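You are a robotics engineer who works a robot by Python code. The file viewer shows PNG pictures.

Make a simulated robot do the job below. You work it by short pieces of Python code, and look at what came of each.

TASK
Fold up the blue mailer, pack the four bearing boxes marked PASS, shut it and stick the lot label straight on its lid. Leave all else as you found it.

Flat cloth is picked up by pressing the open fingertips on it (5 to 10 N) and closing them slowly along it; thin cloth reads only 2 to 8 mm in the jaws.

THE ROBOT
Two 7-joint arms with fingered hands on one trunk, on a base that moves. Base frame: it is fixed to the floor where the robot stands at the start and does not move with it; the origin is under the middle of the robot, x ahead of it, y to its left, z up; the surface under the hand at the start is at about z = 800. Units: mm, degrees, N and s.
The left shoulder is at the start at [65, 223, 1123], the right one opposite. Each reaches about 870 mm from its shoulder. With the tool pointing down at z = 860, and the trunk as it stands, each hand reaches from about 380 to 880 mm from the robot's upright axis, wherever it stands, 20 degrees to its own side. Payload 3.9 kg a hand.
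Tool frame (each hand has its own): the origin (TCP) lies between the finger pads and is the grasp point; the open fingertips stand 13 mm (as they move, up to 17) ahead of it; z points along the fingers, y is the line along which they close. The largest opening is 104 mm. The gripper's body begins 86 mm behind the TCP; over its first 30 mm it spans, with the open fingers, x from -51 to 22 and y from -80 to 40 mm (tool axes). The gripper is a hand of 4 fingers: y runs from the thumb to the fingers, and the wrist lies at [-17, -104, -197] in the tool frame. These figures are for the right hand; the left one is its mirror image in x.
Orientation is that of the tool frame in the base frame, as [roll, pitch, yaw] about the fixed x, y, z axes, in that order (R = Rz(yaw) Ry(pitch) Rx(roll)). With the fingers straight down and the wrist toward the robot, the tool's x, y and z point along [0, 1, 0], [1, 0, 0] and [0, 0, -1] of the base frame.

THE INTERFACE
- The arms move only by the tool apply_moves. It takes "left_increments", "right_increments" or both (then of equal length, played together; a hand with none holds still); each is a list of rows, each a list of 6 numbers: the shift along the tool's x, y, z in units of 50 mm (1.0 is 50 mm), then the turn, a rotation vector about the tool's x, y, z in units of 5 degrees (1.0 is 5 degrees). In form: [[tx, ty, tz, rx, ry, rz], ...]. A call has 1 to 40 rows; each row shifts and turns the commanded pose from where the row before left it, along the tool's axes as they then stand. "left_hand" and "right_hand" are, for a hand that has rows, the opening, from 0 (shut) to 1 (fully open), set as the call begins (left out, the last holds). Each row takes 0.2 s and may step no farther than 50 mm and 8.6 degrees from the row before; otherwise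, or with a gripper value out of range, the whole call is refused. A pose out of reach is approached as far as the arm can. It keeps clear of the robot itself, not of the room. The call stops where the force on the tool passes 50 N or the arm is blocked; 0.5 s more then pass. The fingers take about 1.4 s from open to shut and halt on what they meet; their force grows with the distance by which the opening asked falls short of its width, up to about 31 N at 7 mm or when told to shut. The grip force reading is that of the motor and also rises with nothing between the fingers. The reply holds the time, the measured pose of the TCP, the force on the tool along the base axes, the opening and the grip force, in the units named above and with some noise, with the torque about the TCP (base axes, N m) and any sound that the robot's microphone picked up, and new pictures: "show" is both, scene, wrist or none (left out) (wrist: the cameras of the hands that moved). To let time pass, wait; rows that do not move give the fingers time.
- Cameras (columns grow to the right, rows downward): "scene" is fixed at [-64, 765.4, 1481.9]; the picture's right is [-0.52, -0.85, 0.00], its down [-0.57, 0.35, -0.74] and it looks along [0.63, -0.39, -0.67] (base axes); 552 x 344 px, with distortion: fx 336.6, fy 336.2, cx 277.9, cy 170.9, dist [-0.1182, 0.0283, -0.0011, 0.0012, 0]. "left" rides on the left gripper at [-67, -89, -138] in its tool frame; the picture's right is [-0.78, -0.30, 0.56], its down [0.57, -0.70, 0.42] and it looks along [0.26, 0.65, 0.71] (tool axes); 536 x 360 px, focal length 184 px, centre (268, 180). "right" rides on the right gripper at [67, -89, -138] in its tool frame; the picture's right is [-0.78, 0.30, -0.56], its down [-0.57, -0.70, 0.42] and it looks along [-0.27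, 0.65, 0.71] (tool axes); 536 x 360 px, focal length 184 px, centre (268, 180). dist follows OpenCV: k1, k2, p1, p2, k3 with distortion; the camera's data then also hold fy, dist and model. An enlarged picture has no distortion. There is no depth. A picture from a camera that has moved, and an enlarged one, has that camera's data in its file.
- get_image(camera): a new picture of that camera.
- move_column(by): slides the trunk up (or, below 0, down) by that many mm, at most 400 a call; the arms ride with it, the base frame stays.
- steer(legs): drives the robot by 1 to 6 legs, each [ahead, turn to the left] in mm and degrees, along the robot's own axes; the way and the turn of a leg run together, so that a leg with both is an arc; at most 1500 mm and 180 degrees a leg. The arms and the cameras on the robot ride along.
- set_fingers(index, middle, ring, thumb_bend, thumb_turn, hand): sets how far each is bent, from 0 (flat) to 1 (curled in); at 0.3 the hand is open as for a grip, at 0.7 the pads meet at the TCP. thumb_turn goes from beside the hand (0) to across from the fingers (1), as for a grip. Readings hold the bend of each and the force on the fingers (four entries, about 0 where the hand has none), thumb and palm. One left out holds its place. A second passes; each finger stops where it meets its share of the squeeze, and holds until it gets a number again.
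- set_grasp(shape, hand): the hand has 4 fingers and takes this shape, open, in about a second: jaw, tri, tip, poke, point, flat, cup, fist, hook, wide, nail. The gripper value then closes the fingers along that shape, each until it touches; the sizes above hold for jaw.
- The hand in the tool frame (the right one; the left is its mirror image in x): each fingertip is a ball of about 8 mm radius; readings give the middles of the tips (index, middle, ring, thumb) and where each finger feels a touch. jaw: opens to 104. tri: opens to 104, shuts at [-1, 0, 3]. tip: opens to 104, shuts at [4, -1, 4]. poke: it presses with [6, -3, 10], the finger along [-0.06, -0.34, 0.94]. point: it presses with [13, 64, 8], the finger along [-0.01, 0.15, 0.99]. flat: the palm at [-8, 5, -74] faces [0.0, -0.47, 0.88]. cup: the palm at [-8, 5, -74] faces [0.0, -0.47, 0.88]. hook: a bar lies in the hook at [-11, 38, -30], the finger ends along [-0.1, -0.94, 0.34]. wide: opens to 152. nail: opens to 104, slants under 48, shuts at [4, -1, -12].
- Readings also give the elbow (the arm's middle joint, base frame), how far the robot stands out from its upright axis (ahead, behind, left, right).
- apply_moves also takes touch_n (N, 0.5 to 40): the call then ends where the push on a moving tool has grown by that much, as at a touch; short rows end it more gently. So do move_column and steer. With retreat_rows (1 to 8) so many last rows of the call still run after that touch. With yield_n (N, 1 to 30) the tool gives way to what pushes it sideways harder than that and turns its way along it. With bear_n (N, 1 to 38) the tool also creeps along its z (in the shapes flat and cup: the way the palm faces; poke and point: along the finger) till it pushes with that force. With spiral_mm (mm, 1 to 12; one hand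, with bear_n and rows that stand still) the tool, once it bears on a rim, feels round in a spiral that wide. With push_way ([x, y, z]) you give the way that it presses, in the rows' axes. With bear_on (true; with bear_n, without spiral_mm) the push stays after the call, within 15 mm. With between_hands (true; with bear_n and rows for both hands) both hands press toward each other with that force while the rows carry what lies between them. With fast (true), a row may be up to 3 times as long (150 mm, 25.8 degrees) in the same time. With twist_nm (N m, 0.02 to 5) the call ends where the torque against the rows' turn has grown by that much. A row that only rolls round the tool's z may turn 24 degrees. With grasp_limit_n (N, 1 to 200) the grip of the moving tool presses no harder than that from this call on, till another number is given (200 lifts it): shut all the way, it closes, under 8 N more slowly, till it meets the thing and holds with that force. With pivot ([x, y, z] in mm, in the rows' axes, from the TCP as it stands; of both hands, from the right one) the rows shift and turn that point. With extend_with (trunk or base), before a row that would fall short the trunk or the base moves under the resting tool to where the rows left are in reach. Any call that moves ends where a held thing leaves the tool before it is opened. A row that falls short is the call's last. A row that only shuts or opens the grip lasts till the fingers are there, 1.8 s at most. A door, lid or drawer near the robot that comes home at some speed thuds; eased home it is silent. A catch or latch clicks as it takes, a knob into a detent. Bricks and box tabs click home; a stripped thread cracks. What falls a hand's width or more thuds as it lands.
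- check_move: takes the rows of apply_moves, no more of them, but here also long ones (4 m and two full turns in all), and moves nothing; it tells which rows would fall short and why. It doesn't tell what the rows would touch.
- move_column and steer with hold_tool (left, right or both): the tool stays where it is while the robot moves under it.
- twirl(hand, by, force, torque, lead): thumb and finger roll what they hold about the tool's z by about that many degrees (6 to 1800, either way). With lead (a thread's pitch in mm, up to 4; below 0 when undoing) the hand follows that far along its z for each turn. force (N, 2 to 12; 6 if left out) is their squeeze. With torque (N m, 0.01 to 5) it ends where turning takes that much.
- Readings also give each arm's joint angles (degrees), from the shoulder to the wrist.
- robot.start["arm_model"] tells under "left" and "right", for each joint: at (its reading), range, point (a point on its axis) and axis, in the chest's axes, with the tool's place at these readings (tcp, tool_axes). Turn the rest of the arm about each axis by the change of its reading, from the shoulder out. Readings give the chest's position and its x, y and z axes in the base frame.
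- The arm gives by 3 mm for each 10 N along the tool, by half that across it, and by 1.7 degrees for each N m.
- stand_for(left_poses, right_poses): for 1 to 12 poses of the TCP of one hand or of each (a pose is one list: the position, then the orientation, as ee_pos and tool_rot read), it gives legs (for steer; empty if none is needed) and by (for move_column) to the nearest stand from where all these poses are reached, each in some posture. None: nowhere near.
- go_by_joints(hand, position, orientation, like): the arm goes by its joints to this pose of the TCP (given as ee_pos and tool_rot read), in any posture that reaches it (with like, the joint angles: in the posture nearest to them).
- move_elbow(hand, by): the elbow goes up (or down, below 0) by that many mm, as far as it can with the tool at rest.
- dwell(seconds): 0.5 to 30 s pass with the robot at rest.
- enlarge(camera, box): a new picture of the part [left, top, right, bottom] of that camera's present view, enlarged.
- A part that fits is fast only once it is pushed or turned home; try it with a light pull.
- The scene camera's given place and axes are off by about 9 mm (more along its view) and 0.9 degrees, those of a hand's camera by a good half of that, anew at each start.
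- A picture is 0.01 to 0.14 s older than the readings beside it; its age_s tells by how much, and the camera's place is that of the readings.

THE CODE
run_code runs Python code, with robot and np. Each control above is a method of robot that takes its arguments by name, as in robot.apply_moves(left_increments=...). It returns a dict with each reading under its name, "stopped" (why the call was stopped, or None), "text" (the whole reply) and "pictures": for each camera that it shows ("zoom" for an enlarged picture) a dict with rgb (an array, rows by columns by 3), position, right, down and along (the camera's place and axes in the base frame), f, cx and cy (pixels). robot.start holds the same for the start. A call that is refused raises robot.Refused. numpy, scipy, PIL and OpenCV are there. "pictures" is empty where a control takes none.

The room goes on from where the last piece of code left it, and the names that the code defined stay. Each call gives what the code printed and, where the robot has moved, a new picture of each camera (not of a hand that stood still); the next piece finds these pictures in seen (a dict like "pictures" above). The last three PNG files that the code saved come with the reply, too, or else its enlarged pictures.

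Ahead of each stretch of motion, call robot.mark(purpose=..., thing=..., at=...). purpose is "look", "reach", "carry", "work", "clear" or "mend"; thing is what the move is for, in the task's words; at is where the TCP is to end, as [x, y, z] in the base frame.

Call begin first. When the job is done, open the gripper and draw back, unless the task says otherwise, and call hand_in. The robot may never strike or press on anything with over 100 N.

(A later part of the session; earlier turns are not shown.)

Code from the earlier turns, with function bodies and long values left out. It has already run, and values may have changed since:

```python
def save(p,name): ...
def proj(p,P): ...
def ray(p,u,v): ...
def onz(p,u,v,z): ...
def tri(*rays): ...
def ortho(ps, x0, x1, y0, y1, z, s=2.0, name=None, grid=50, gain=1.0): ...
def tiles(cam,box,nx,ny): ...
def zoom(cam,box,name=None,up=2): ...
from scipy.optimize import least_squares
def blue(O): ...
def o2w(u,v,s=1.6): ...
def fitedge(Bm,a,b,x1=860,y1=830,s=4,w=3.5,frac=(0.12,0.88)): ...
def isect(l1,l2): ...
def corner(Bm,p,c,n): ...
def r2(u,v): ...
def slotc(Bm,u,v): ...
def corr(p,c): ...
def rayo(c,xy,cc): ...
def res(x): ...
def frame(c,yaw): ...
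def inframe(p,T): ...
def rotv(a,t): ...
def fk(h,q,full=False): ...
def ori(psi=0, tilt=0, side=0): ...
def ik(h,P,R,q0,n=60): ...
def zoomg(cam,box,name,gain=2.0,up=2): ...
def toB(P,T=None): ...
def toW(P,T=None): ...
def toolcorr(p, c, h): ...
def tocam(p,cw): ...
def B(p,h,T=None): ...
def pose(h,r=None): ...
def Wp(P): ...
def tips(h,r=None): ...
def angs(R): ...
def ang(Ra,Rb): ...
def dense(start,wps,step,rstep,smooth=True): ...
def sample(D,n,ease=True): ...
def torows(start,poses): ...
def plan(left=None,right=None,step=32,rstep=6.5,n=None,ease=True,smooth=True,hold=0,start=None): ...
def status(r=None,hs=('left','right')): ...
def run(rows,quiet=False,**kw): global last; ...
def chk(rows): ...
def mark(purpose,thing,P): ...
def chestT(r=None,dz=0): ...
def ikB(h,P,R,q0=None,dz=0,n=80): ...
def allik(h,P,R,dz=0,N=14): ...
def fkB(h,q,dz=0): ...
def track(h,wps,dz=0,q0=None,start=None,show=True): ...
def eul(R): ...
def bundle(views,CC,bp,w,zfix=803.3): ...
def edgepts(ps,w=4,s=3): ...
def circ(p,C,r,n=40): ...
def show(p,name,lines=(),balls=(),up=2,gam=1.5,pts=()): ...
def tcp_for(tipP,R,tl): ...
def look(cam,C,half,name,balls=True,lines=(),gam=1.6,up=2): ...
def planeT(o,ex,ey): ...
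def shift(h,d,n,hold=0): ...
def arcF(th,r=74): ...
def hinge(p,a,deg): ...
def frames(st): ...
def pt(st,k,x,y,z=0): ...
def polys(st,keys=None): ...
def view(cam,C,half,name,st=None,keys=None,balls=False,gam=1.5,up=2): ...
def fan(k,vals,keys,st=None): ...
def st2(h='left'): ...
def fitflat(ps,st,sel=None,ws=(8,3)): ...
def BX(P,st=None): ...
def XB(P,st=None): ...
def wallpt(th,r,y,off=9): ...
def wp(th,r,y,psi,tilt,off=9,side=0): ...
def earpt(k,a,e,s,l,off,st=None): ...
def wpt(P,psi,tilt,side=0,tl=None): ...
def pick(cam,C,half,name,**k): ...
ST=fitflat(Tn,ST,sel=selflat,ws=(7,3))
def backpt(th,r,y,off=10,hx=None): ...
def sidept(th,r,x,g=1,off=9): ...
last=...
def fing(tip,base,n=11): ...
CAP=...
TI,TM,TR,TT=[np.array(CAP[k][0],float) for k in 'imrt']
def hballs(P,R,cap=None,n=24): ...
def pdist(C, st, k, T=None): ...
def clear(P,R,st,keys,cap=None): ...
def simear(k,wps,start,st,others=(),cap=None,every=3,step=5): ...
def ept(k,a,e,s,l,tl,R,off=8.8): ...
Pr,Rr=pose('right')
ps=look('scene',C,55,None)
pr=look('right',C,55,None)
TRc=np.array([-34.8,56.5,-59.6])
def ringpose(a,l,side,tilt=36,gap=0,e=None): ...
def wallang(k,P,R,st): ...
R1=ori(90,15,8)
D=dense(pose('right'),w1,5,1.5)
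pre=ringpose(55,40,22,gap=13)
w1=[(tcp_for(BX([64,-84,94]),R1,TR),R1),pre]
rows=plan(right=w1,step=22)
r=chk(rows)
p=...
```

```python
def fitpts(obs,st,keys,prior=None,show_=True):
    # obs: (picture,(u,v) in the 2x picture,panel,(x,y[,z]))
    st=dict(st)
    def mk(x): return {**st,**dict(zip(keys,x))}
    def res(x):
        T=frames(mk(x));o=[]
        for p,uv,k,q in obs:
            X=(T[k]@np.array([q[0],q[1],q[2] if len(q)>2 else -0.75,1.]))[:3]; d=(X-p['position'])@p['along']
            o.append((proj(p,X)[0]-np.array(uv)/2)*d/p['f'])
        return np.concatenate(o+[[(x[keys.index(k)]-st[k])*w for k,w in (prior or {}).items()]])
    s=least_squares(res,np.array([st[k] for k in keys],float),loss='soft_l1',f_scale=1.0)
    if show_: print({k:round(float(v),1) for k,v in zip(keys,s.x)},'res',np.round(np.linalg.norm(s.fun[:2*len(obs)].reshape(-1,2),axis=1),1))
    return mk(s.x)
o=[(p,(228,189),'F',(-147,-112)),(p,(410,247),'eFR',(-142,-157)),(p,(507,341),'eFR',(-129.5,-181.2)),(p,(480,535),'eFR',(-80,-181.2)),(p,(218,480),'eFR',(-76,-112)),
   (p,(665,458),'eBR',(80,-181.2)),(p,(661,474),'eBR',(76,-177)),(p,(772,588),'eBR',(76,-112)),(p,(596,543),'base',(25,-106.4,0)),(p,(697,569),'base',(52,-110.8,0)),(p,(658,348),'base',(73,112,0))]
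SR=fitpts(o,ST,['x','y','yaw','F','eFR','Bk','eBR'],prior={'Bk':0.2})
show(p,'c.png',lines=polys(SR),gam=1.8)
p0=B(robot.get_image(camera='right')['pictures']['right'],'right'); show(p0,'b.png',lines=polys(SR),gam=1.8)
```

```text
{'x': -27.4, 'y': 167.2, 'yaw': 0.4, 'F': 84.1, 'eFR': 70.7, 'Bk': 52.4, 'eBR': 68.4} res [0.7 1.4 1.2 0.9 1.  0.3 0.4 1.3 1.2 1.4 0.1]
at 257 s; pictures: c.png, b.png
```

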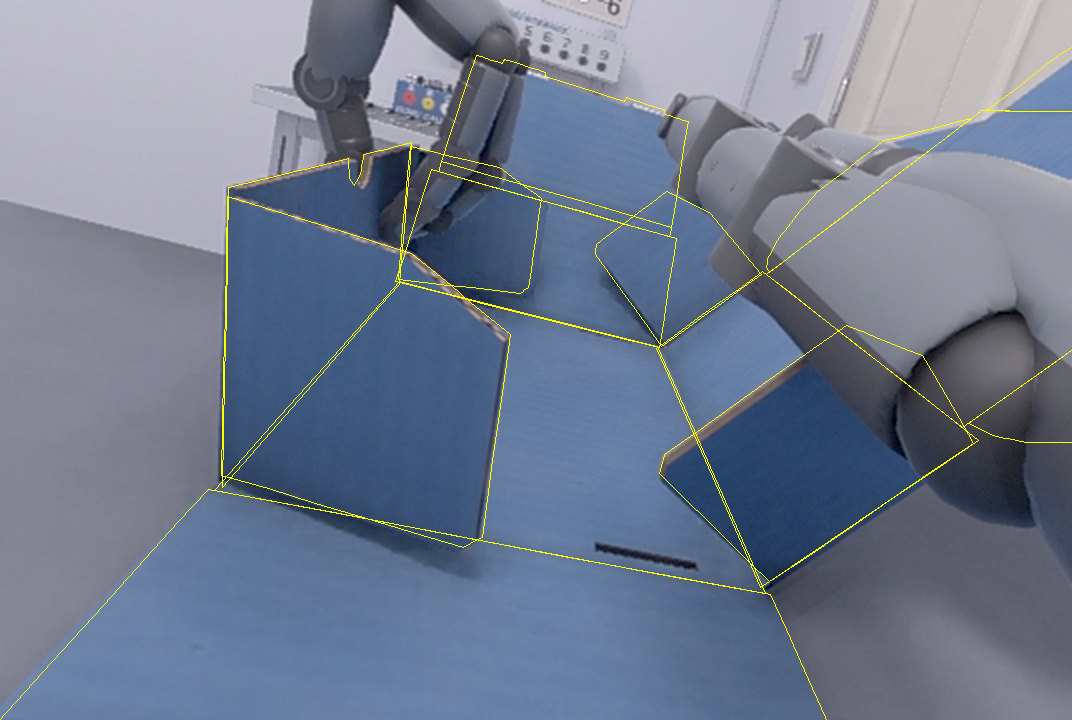

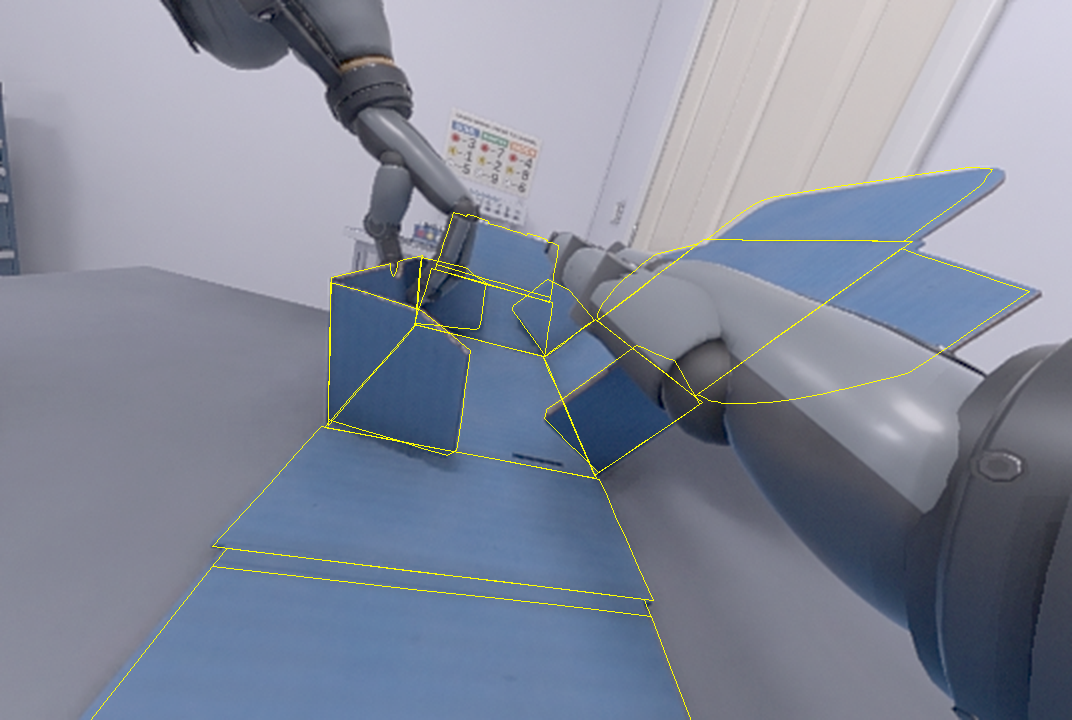

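```python
ST.update(x=-29.0,y=167.4,yaw=-0.2,F=85,Bk=53,eFR=70,eBR=69)
for sd in(6,7,8,9,10):
    P,R=ringpose(87,42,sd); print(sd,np.round(XB(P+R@TRc),1),np.round(XB(P+R@TT),1),clear(P,R,{**ST,'Bk':87,'F':87},['eBR','eFR']))
w2=[ringpose(53,40,22,gap=0),ringpose(62,40,19),ringpose(71,40,16),ringpose(80,41,12.5),ringpose(86,42,9.5)]
rows=plan(right=w2,step=9,rstep=3,hold=2); r=chk(rows); print(len(rows['right_increments']))
if 'every row' in r['text']:
    mark('work','back wall of the blue mailer',w2[-1][0]); run(rows); st2('right'); status(hs=['left'])
    ST['Bk']=86
    psn=view('scene',BX([10,-60,50]),160,'a.png',gam=1.6,balls=True)
    pl=view('left',BX([0,-100,50]),100,'b.png',gam=1.8,balls=True)
    pr=view('right',BX([0,-110,45]),80,'c.png',gam=1.8,balls=True)
```

```text
6 [  38.1 -127.7   79.8] [ -38.2 -120.3   76.3] {'eBR': (-0.7, 'r14', [142, -153]), 'eFR': (-4.5, 't3', [-142, -154])}
7 [  38.1 -127.7   79.8] [ -38.2 -120.3   77.7] {'eBR': (-0.7, 'r14', [142, -153]), 'eFR': (-3.2, 't4', [-142, -155])}
8 [  38.1 -127.7   79.8] [ -38.2 -120.3   79. ] {'eBR': (-0.7, 'r14', [142, -153]), 'eFR': (-1.9, 't4', [-142, -155])}
9 [  38.1 -127.7   79.8] [ -38.2 -120.3   80.3] {'eBR': (-0.7, 'r14', [142, -153]), 'eFR': (-0.6, 't4', [-142, -155])}
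10 [  38.1 -127.7   79.8] [ -38.2 -120.3   81.7] {'eBR': (-0.7, 'r14', [142, -153]), 'eFR': (0.6, 't4', [-142, -155])}
every row is in reach
right fingertips at the last pose, as now bent (base frame): [[420.0, 603.0, 887.0], [443.0, 622.0, 883.0], [472.0, 621.0, 878.0], [410.0, 553.0, 885.0]]
9
t 259.3 stopped: None ["right joints allow a turn about the tool's z of: [40.0, -120.0]"]
  right [-37.8  28.3   5.1] [89.6 35.8  9.7] F [-0.6 -0.5 -0.1] gap 95.8 ff [0.0, 0.0, 0.3, 0.0, 0.0, 0.0] q [30, 27, -36, 77, 111, -61, -73]
    tips [[-41.2, 91.9, 82.1], [-13.6, 102.3, 79.0], [14.0, 92.9, 73.4], [-66.0, 46.9, 80.9]]
  touch [None, None, [13.4, 32.6, 71.8], None] meanF [-0.55 -0.28  1.51] tipsT [[16.8, 95.6, -23.9], [-10.8, 105.1, -18.9], [-39.0, 97.2, -23.6], [40.7, 55.8, -46.0]] [0.0, 0.0, 0.0, 0.7, 0.02]
t 259.3 stopped: None ["right joints allow a turn about the tool's z of: [40.0, -120.0]"]
  left [-98.9 213.2  44.2] [-1.3  0.3  0.4] F [-1.   0.9  9.6] gap 0.1 ff [16.3, 10.4, 2.6, 0.1, 29.4, 0.1] q [6, 67, -45, 132, 12, -63, 68]
    tips [[-97.3, 206.0, 41.5], [-96.6, 224.2, 41.6], [-96.6, 243.1, 44.1], [-110.6, 213.0, 41.6]]
at 259 s; pictures: scene, right, a.png, b.png, c.png
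```

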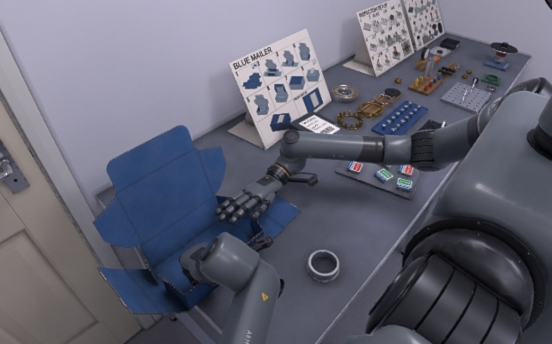

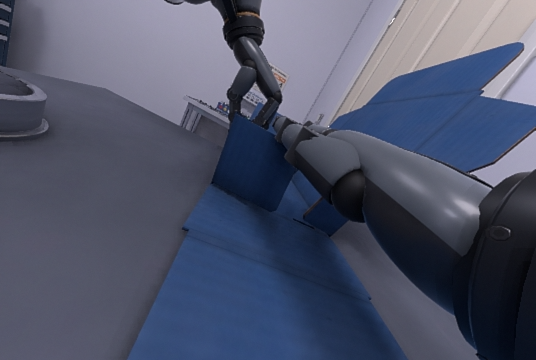

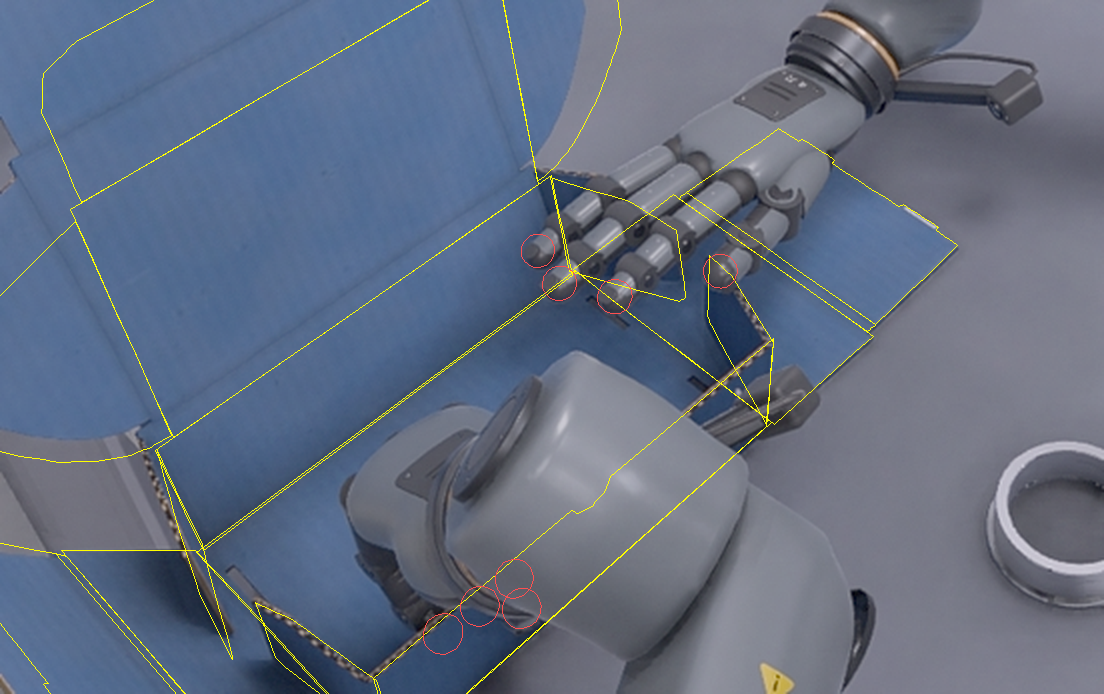

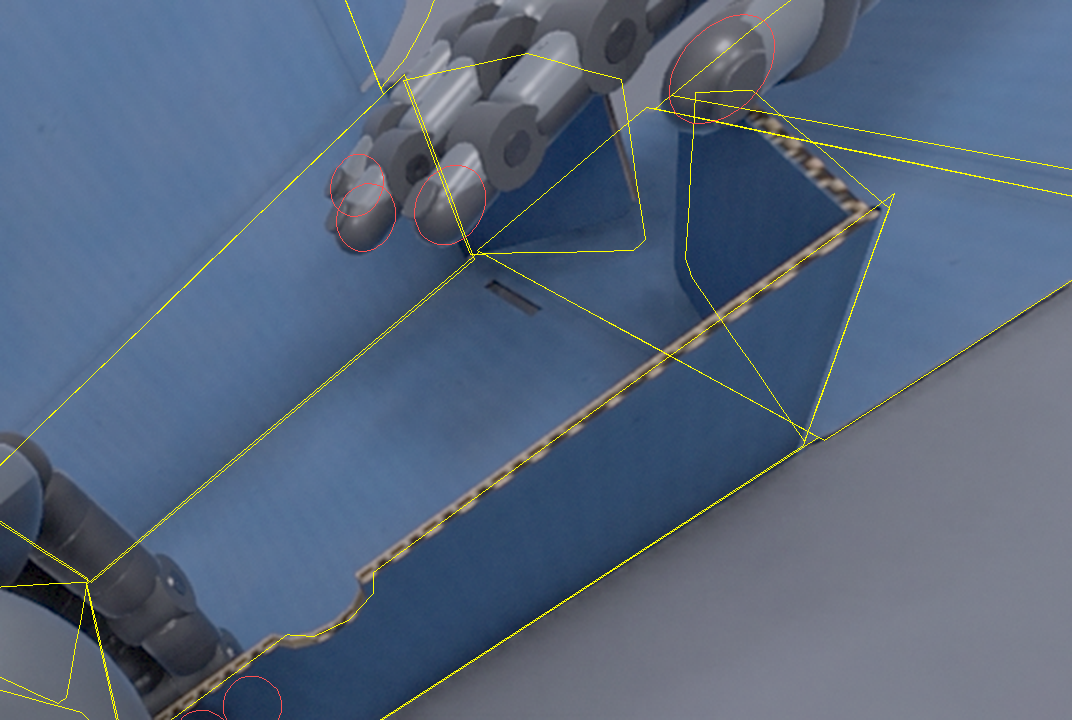

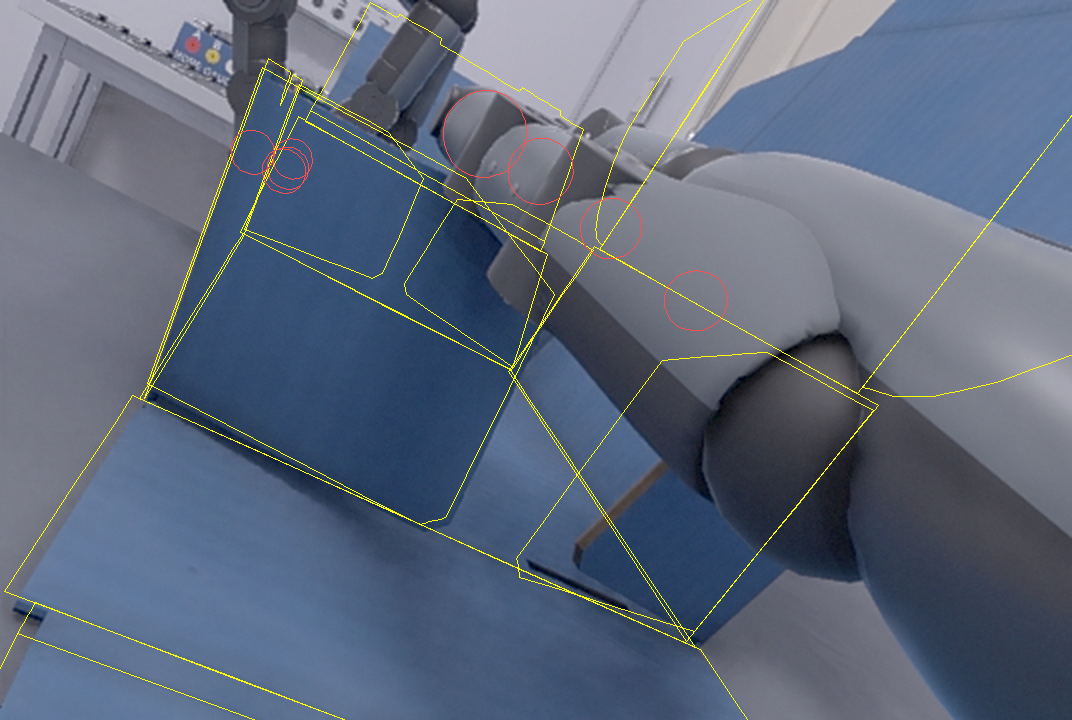

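```python
print(last['right_touch'])
o=[(pr,(577,546),'eBR',(80,-181.2)),(pr,(576,562),'eBR',(76,-177)),(pr,(697,645),'eBR',(76,-112)),(pr,(146,398),'eFR',(-76,-112)),(pr,(449,522),'eFR',(-80,-181.2)),(pr,(267,66),'F',(-147,-112)),(pr,(14,608),'OR',(-74.5,-189.5)),(pr,(527,561),'base',(25,-106.4,0))]
SR=fitpts(o,ST,['x','y','F','eFR','Bk','eBR'])
o=[(psn,(140,430),'Bk',(146.5,112)),(psn,(535,166),'Bk',(146.5,-112)),(psn,(10,163),'Lid',(287.5,103.5)),(psn,(771,341),'F',(-147,-112)),(psn,(371,677),'F',(-147,112)),(psn,(955,246),'IR',(-67.5,-268))]
SS=fitpts(o,ST,['x','y','F','Bk'])
P,R=pose('right')
for S in(SR,SS): print(clear(P,R,S,['eBR','eFR']), np.round(XB(pt(S,'eBR',142,-157,-.75)),1),np.round(XB(P+R@TRc),1))
Pc=BX([40,-130,72])
look('scene',Pc,45,'a.png',balls=False,lines=polys(SS,['eBR','eFR']),gam=2)
look('left',Pc,45,'b.png',balls=False,lines=polys(SS,['eBR','eFR']),gam=2)
```

```text
[None, None, [-39.2, 47.3, -57.6], None]
{'x': -28.3, 'y': 165.5, 'F': 85.3, 'eFR': 71.7, 'Bk': 75.6, 'eBR': 64.9} res [0.5 0.5 1.9 2.  0.4 1.4 1.5 0.6]
{'x': -28.7, 'y': 167.8, 'F': 86.0, 'Bk': 73.0} res [2.4 3.3 0.9 1.4 0.3 1.1]
{'eBR': (-2.6, 'r16', [137, -167]), 'eFR': (-1.4, 't4', [-142, -157])} [  51.6 -133.7   76.6] [  39.8 -128.4   79.4]
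{'eBR': (-4.8, 'r15', [136, -169]), 'eFR': (-0.7, 't4', [-142, -157])} [  53.5 -128.4   77.9] [  39.8 -128.4   79.4]
at 259 s; pictures: a.png, b.png
```

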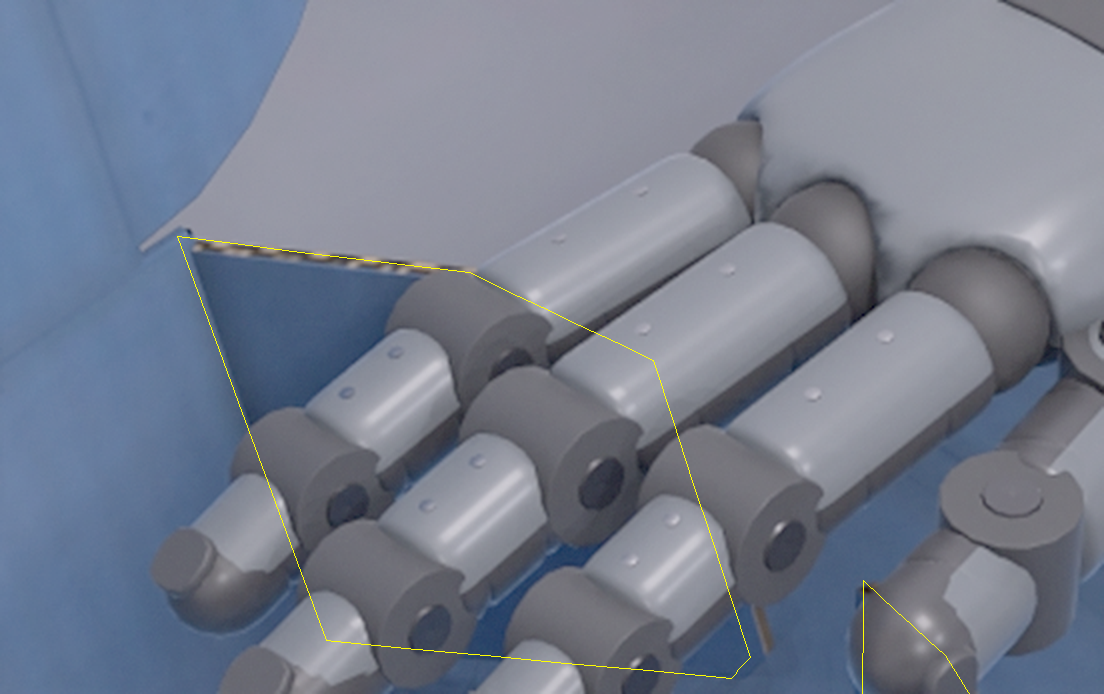

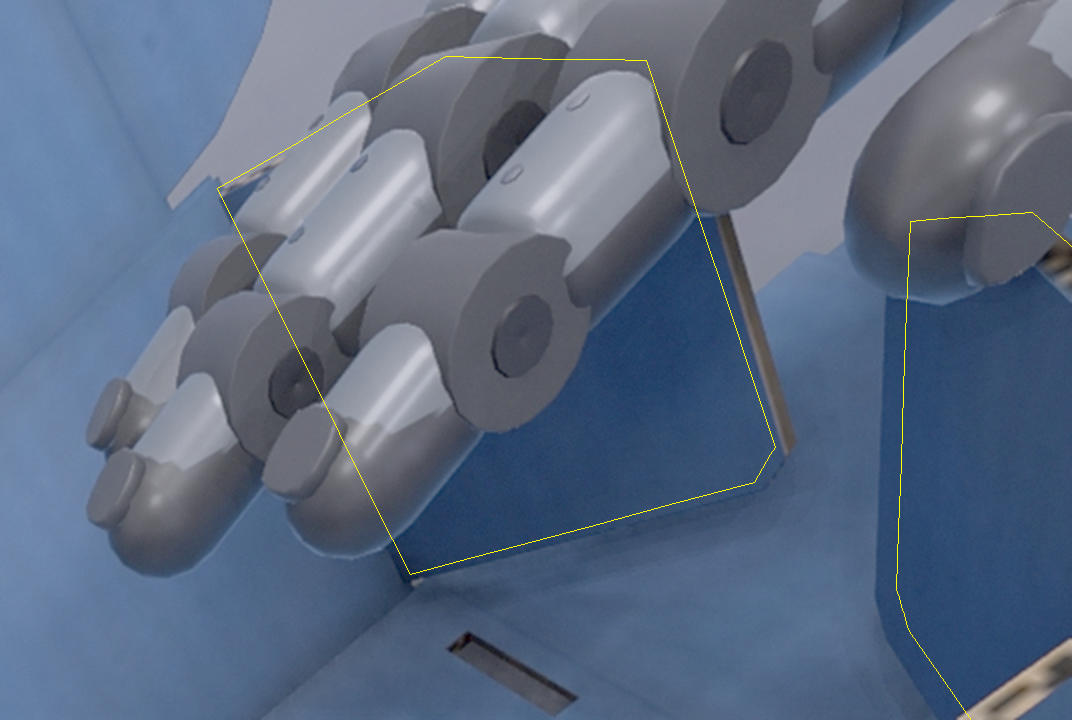

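```python
P,R=pose('right'); c0=XB(P+R@TRc); H=np.array([73.4,0,-0.75]); v=c0-H; r0=np.hypot(v[0],v[2]); a0=np.degrees(np.arctan2(v[2],v[0])); zt=(P+R@TT)[2]
def arcp(dr,da,zt):
    a=np.radians(a0+da); c=BX([H[0]+(r0+dr)*np.cos(a),c0[1],H[2]+(r0+dr)*np.sin(a)])
    sd=min(np.arange(0,30,0.1),key=lambda s:abs((c+ori(89.7,36,s)@(TT-TRc))[2]-zt)); R_=ori(89.7,36,sd)
    return (tcp_for(c,R_,TRc),R_)
w=[arcp(-3,0,zt+1),arcp(-3,4,zt+1.5),arcp(-3,8,zt+1.5),arcp(-3,12.5,zt+1)]
for P_,R_ in w: print(angs(R_),np.round(XB(P_+R_@TRc),1),np.round(XB(P_+R_@TT),1))
rows=plan(right=w,step=4,rstep=2,hold=3); print(len(rows['right_increments']))
mark('work','back wall of the blue mailer',w[-1][0]); run(rows); st2('right'); status(hs=['left'])
ST['Bk']=87
psn=view('scene',BX([10,-20,80]),200,'a.png',gam=1.6,balls=True)
pl=view('left',BX([0,-100,50]),100,'b.png',gam=1.8,balls=True)
pr=view('right',BX([0,-110,45]),80,'c.png',gam=1.8,balls=True)
```

```text
[89.7 36.  12.5] [  40.9 -128.4   76.7] [ -35.2 -120.8   81.9]
[89.7 36.  14.7] [  35.6 -128.4   74.2] [ -40.3 -120.8   82.3]
[89.7 36.  16.9] [  30.5 -128.4   71.4] [ -45.1 -120.8   82.4]
[89.7 36.  19.2] [  25.  -128.4   67.8] [ -50.1 -120.8   81.9]
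12
t 261.8 stopped: None ["right joints allow a turn about the tool's z of: [40.0, -70.0]"]
  right [-64.2  30.    3.3] [89.8 36.4 18.3] F [-2.6 -0.9  3.8] gap 95.8 ff [0.0, 0.0, 3.9, 0.0, 0.1, 0.0] q [28, 27, -36, 78, 112, -63, -66]
    tips [[-56.1, 92.8, 80.7], [-29.3, 103.3, 73.5], [-2.9, 94.0, 63.8], [-80.8, 47.7, 82.6]]
  touch [None, None, [-1.1, 31.1, 63.7], None] meanF [-1.32 -0.41  3.42] tipsT [[16.8, 95.6, -23.9], [-10.8, 105.1, -18.9], [-39.0, 97.2, -23.6], [40.7, 55.8, -46.0]] [0.0, 0.0, 0.0, 0.7, 0.02]
t 261.8 stopped: None ["right joints allow a turn about the tool's z of: [40.0, -70.0]"]
  left [-99.2 213.2  44.2] [-1.3  0.3  0.4] F [-1.3  0.8  7.9] gap 0.1 ff [16.5, 10.5, 2.8, 0.0, 29.4, 0.0] q [6, 67, -45, 132, 12, -63, 68]
    tips [[-97.5, 206.0, 41.5], [-96.8, 224.2, 41.6], [-96.8, 243.0, 44.1], [-110.9, 213.0, 41.6]]
at 262 s; pictures: scene, right, a.png, b.png, c.png
```

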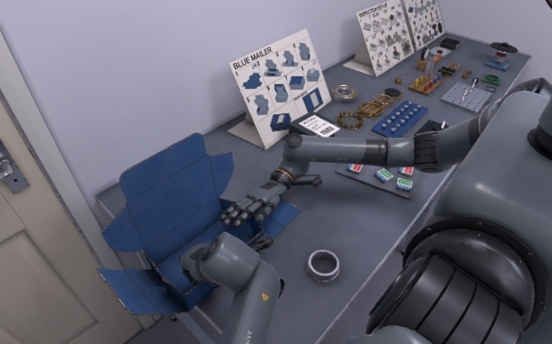

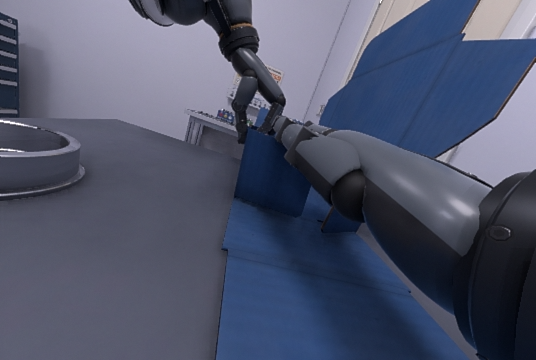

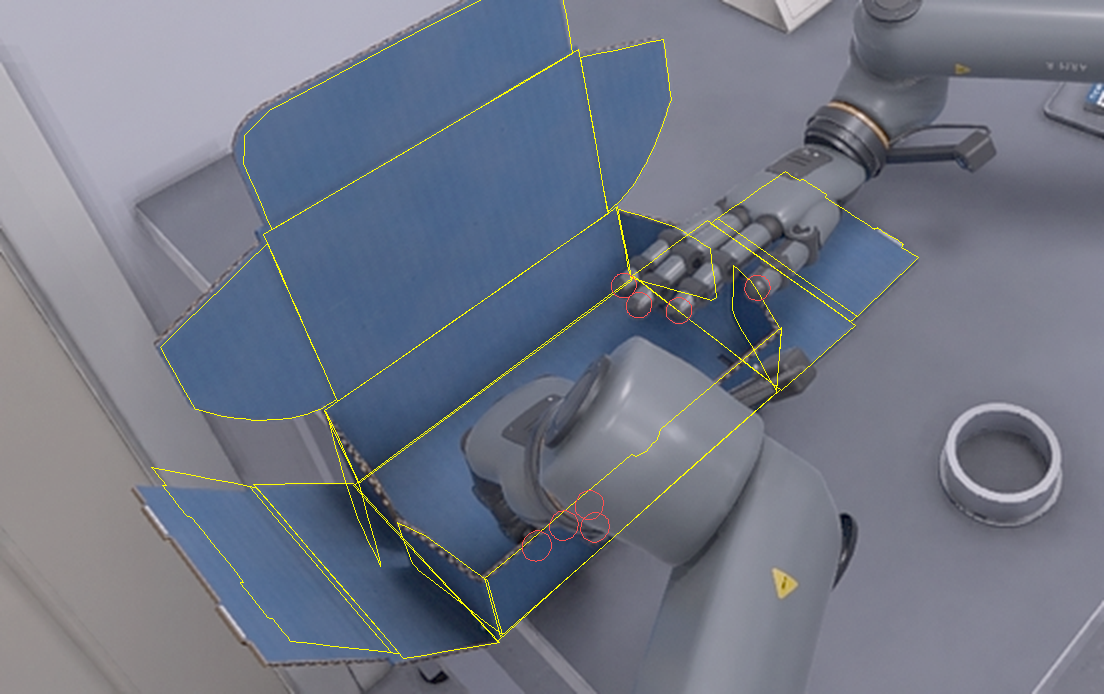

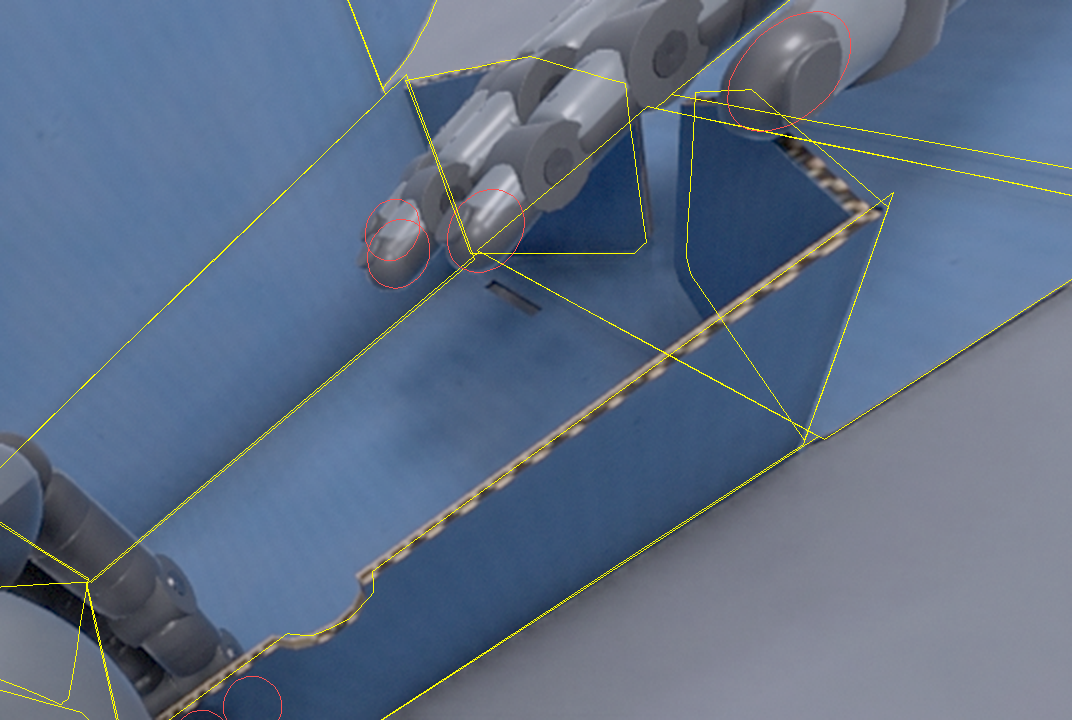

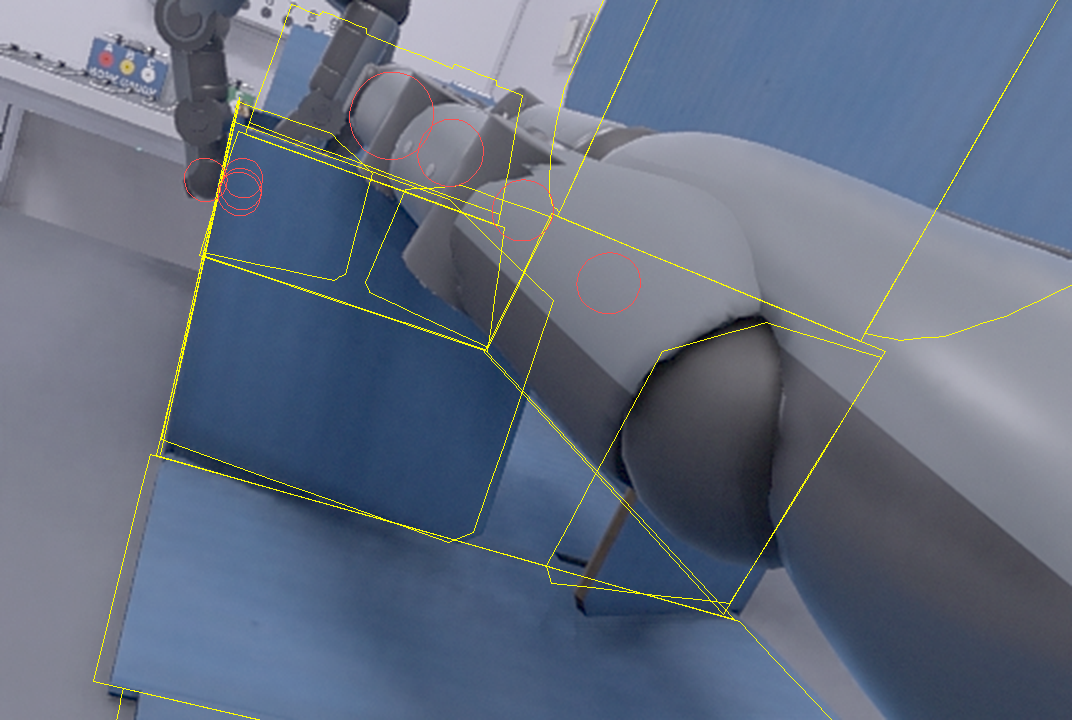

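```python
c0[1]+=6
wprev=w[-1]; w=[arcp(-3.3,14,77.3)]
for P_,R_ in w: print(angs(R_),np.round(XB(P_+R_@TRc),1),np.round(XB(P_+R_@TT),1))
rows=plan(right=w,step=4,rstep=2,hold=3,start={'right':wprev}); print(len(rows['right_increments']))
mark('work','front wall of the blue mailer',w[-1][0]); run(rows); st2('right'); status(hs=['left']); CR=w[-1]
ST.update(Bk=88,eBR=65,OL=46,eBL=76)
psn=view('scene',BX([10,-20,80]),200,'a.png',gam=1.6,balls=True)
pl=view('left',BX([0,-100,50]),100,'b.png',gam=1.8,balls=True)
pr=view('right',BX([-30,-110,55]),60,'c.png',gam=1.8,balls=False)
```

```text
[89.7 36.  16.9] [  23.4 -122.4   66.3] [ -52.2 -114.8   77.3]
5
t 263.3 stopped: None ["right joints allow a turn about the tool's z of: [40.0, -120.0]"]
  right [-63.7  35.6   2. ] [89.8 36.5 16.1] F [-2.3 -1.2  6. ] gap 95.8 ff [0.0, 0.1, 6.4, 0.1, 0.1, 0.0] q [28, 27, -36, 78, 111, -62, -68]
    tips [[-58.5, 98.2, 79.7], [-31.4, 108.7, 73.6], [-4.6, 99.5, 64.9], [-84.5, 52.9, 81.7]]
  touch [None, None, [-4.8, 35.6, 63.4], None] meanF [-2.07 -1.21  4.28] tipsT [[16.8, 95.6, -23.9], [-10.8, 105.1, -18.9], [-39.0, 97.2, -23.6], [42.2, 56.0, -46.7]] [0.0, 0.0, 0.0, 0.7, 0.0]
t 263.3 stopped: None ["right joints allow a turn about the tool's z of: [40.0, -120.0]"]
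  left [-99.4 213.2  44.2] [-1.3  0.3  0.4] F [-0.   0.2  8.3] gap 0.1 ff [16.6, 10.4, 3.1, 0.0, 29.3, 0.1] q [6, 67, -45, 132, 12, -63, 68]
    tips [[-97.7, 206.0, 41.5], [-97.0, 224.2, 41.6], [-97.0, 243.1, 44.1], [-111.1, 213.0, 41.6]]
at 263 s; pictures: scene, right, a.png, b.png, c.png
```

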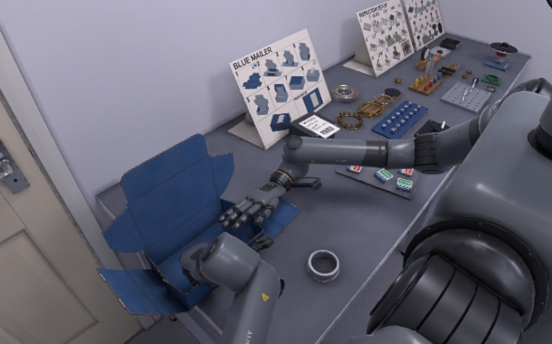

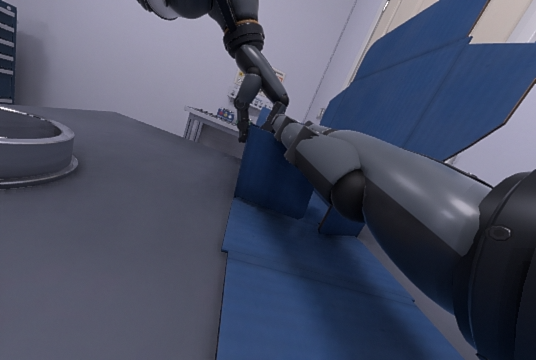

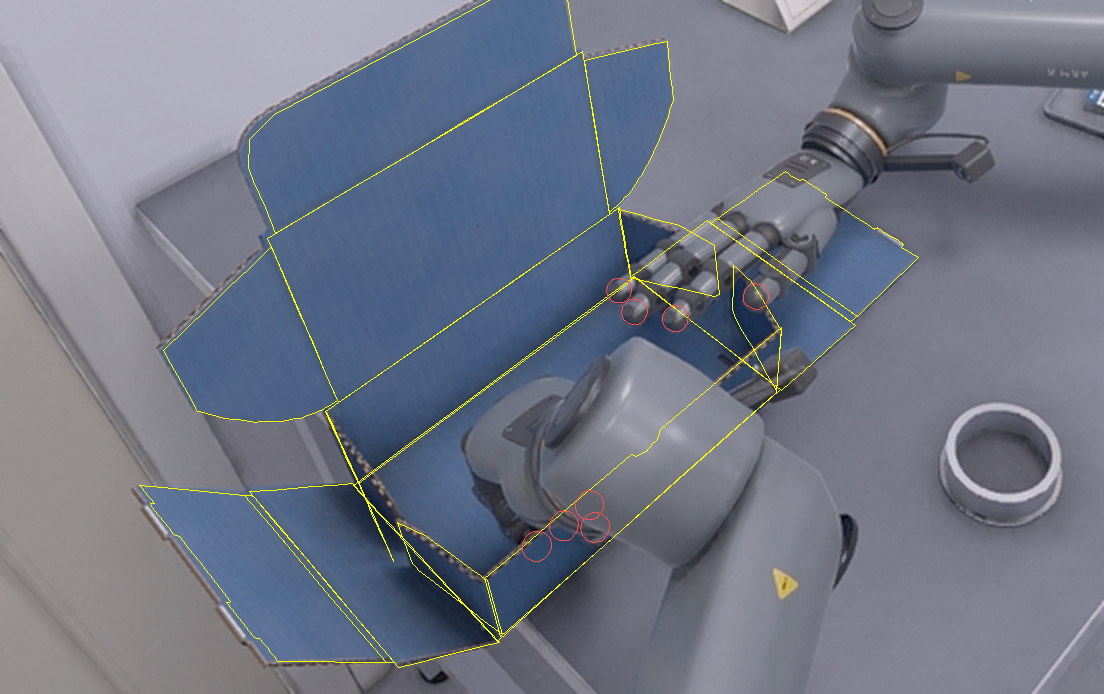

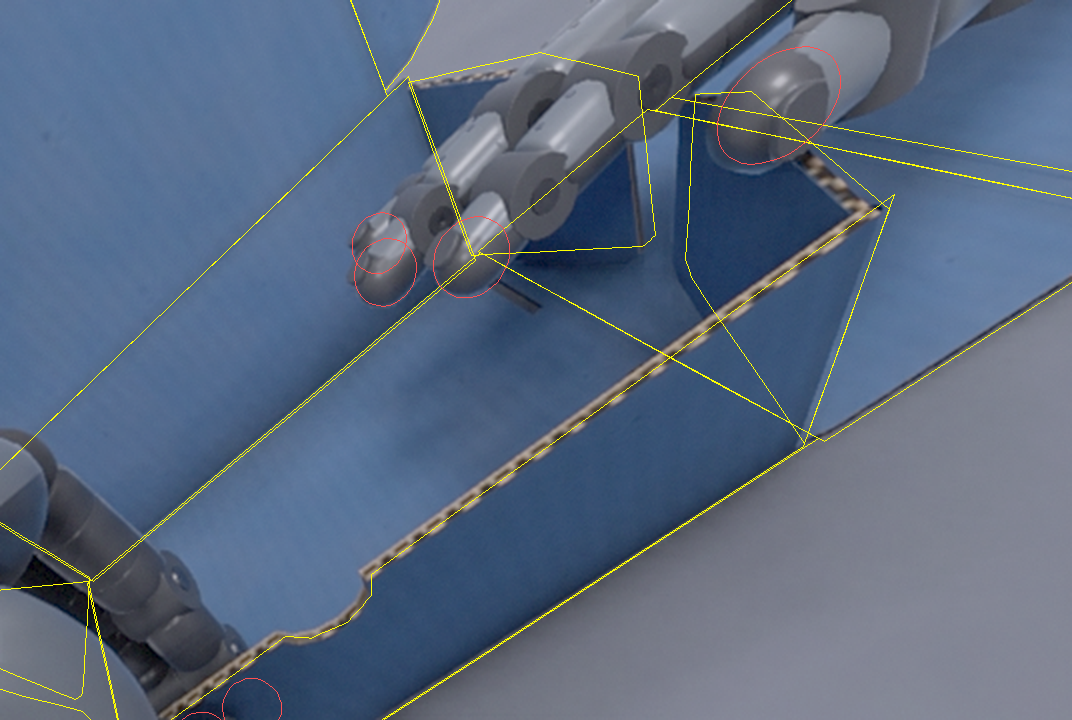

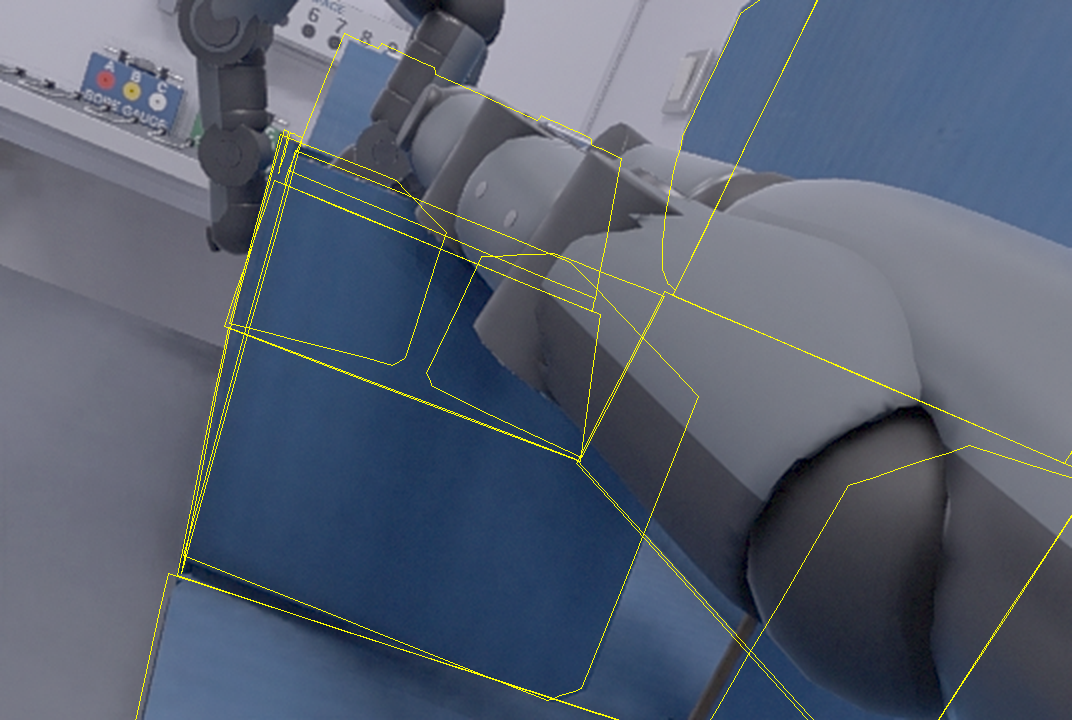

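```python
w=[arcp(-3.3,14.5,72.5)]
for P_,R_ in w: print(angs(R_),np.round(P_,1),np.round(XB(P_+R_@TRc),1),np.round(XB(P_+R_@TT),1))
rows=plan(right=w,step=4,rstep=2,hold=4,start={'right':CR}); print(len(rows['right_increments']))
run(rows); st2('right'); status(hs=['left']); CR=w[-1]
psn=view('scene',BX([10,-20,80]),200,'a.png',gam=1.6,balls=True)
pl=look('left',BX([-45,-120,70]),45,'b.png',gam=1.8,balls=True)
pr=look('right',BX([-45,-120,70]),35,'c.png',gam=1.8,balls=False)
```

```text
[89.7 36.  13.6] [-59.7  34.5  -5.1] [  22.8 -122.4   65.8] [ -53.3 -114.8   72.5]
6
t 265.1 stopped: None ["right joints allow a turn about the tool's z of: [30.0, -120.0]"]
  right [-58.8  35.7  -0.3] [90.1 36.7 13.3] F [-0.3 -1.6 10.6] gap 95.8 ff [0.1, 0.0, 1.6, 0.0, 8.7, 0.0] q [28, 26, -36, 78, 111, -61, -71]
    tips [[-57.7, 98.1, 77.8], [-30.4, 108.7, 73.1], [-2.9, 98.9, 67.2], [-81.5, 52.5, 79.4]]
  touch [None, None, [-2.1, 35.2, 64.3], [-79.7, 45.5, 70.2]] meanF [-1.08 -1.05  9.98] tipsT [[16.8, 95.6, -23.9], [-10.8, 105.1, -18.9], [-38.9, 97.6, -25.3], [40.4, 56.8, -48.0]] [0.0, 0.0, 0.0, 0.7, 0.0]
t 265.1 stopped: None ["right joints allow a turn about the tool's z of: [30.0, -120.0]"]
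  left [-98.4 213.3  44.2] [-1.2  0.4  0.3] F [1.6 1.  8.1] gap 0.1 ff [16.7, 10.8, 3.4, 0.1, 28.5, 0.0] q [7, 67, -45, 132, 12, -63, 68]
    tips [[-96.7, 206.0, 41.5], [-96.1, 224.2, 41.5], [-96.1, 243.1, 44.0], [-110.1, 213.0, 41.6]]
at 265 s; pictures: scene, right, a.png, b.png, c.png
```

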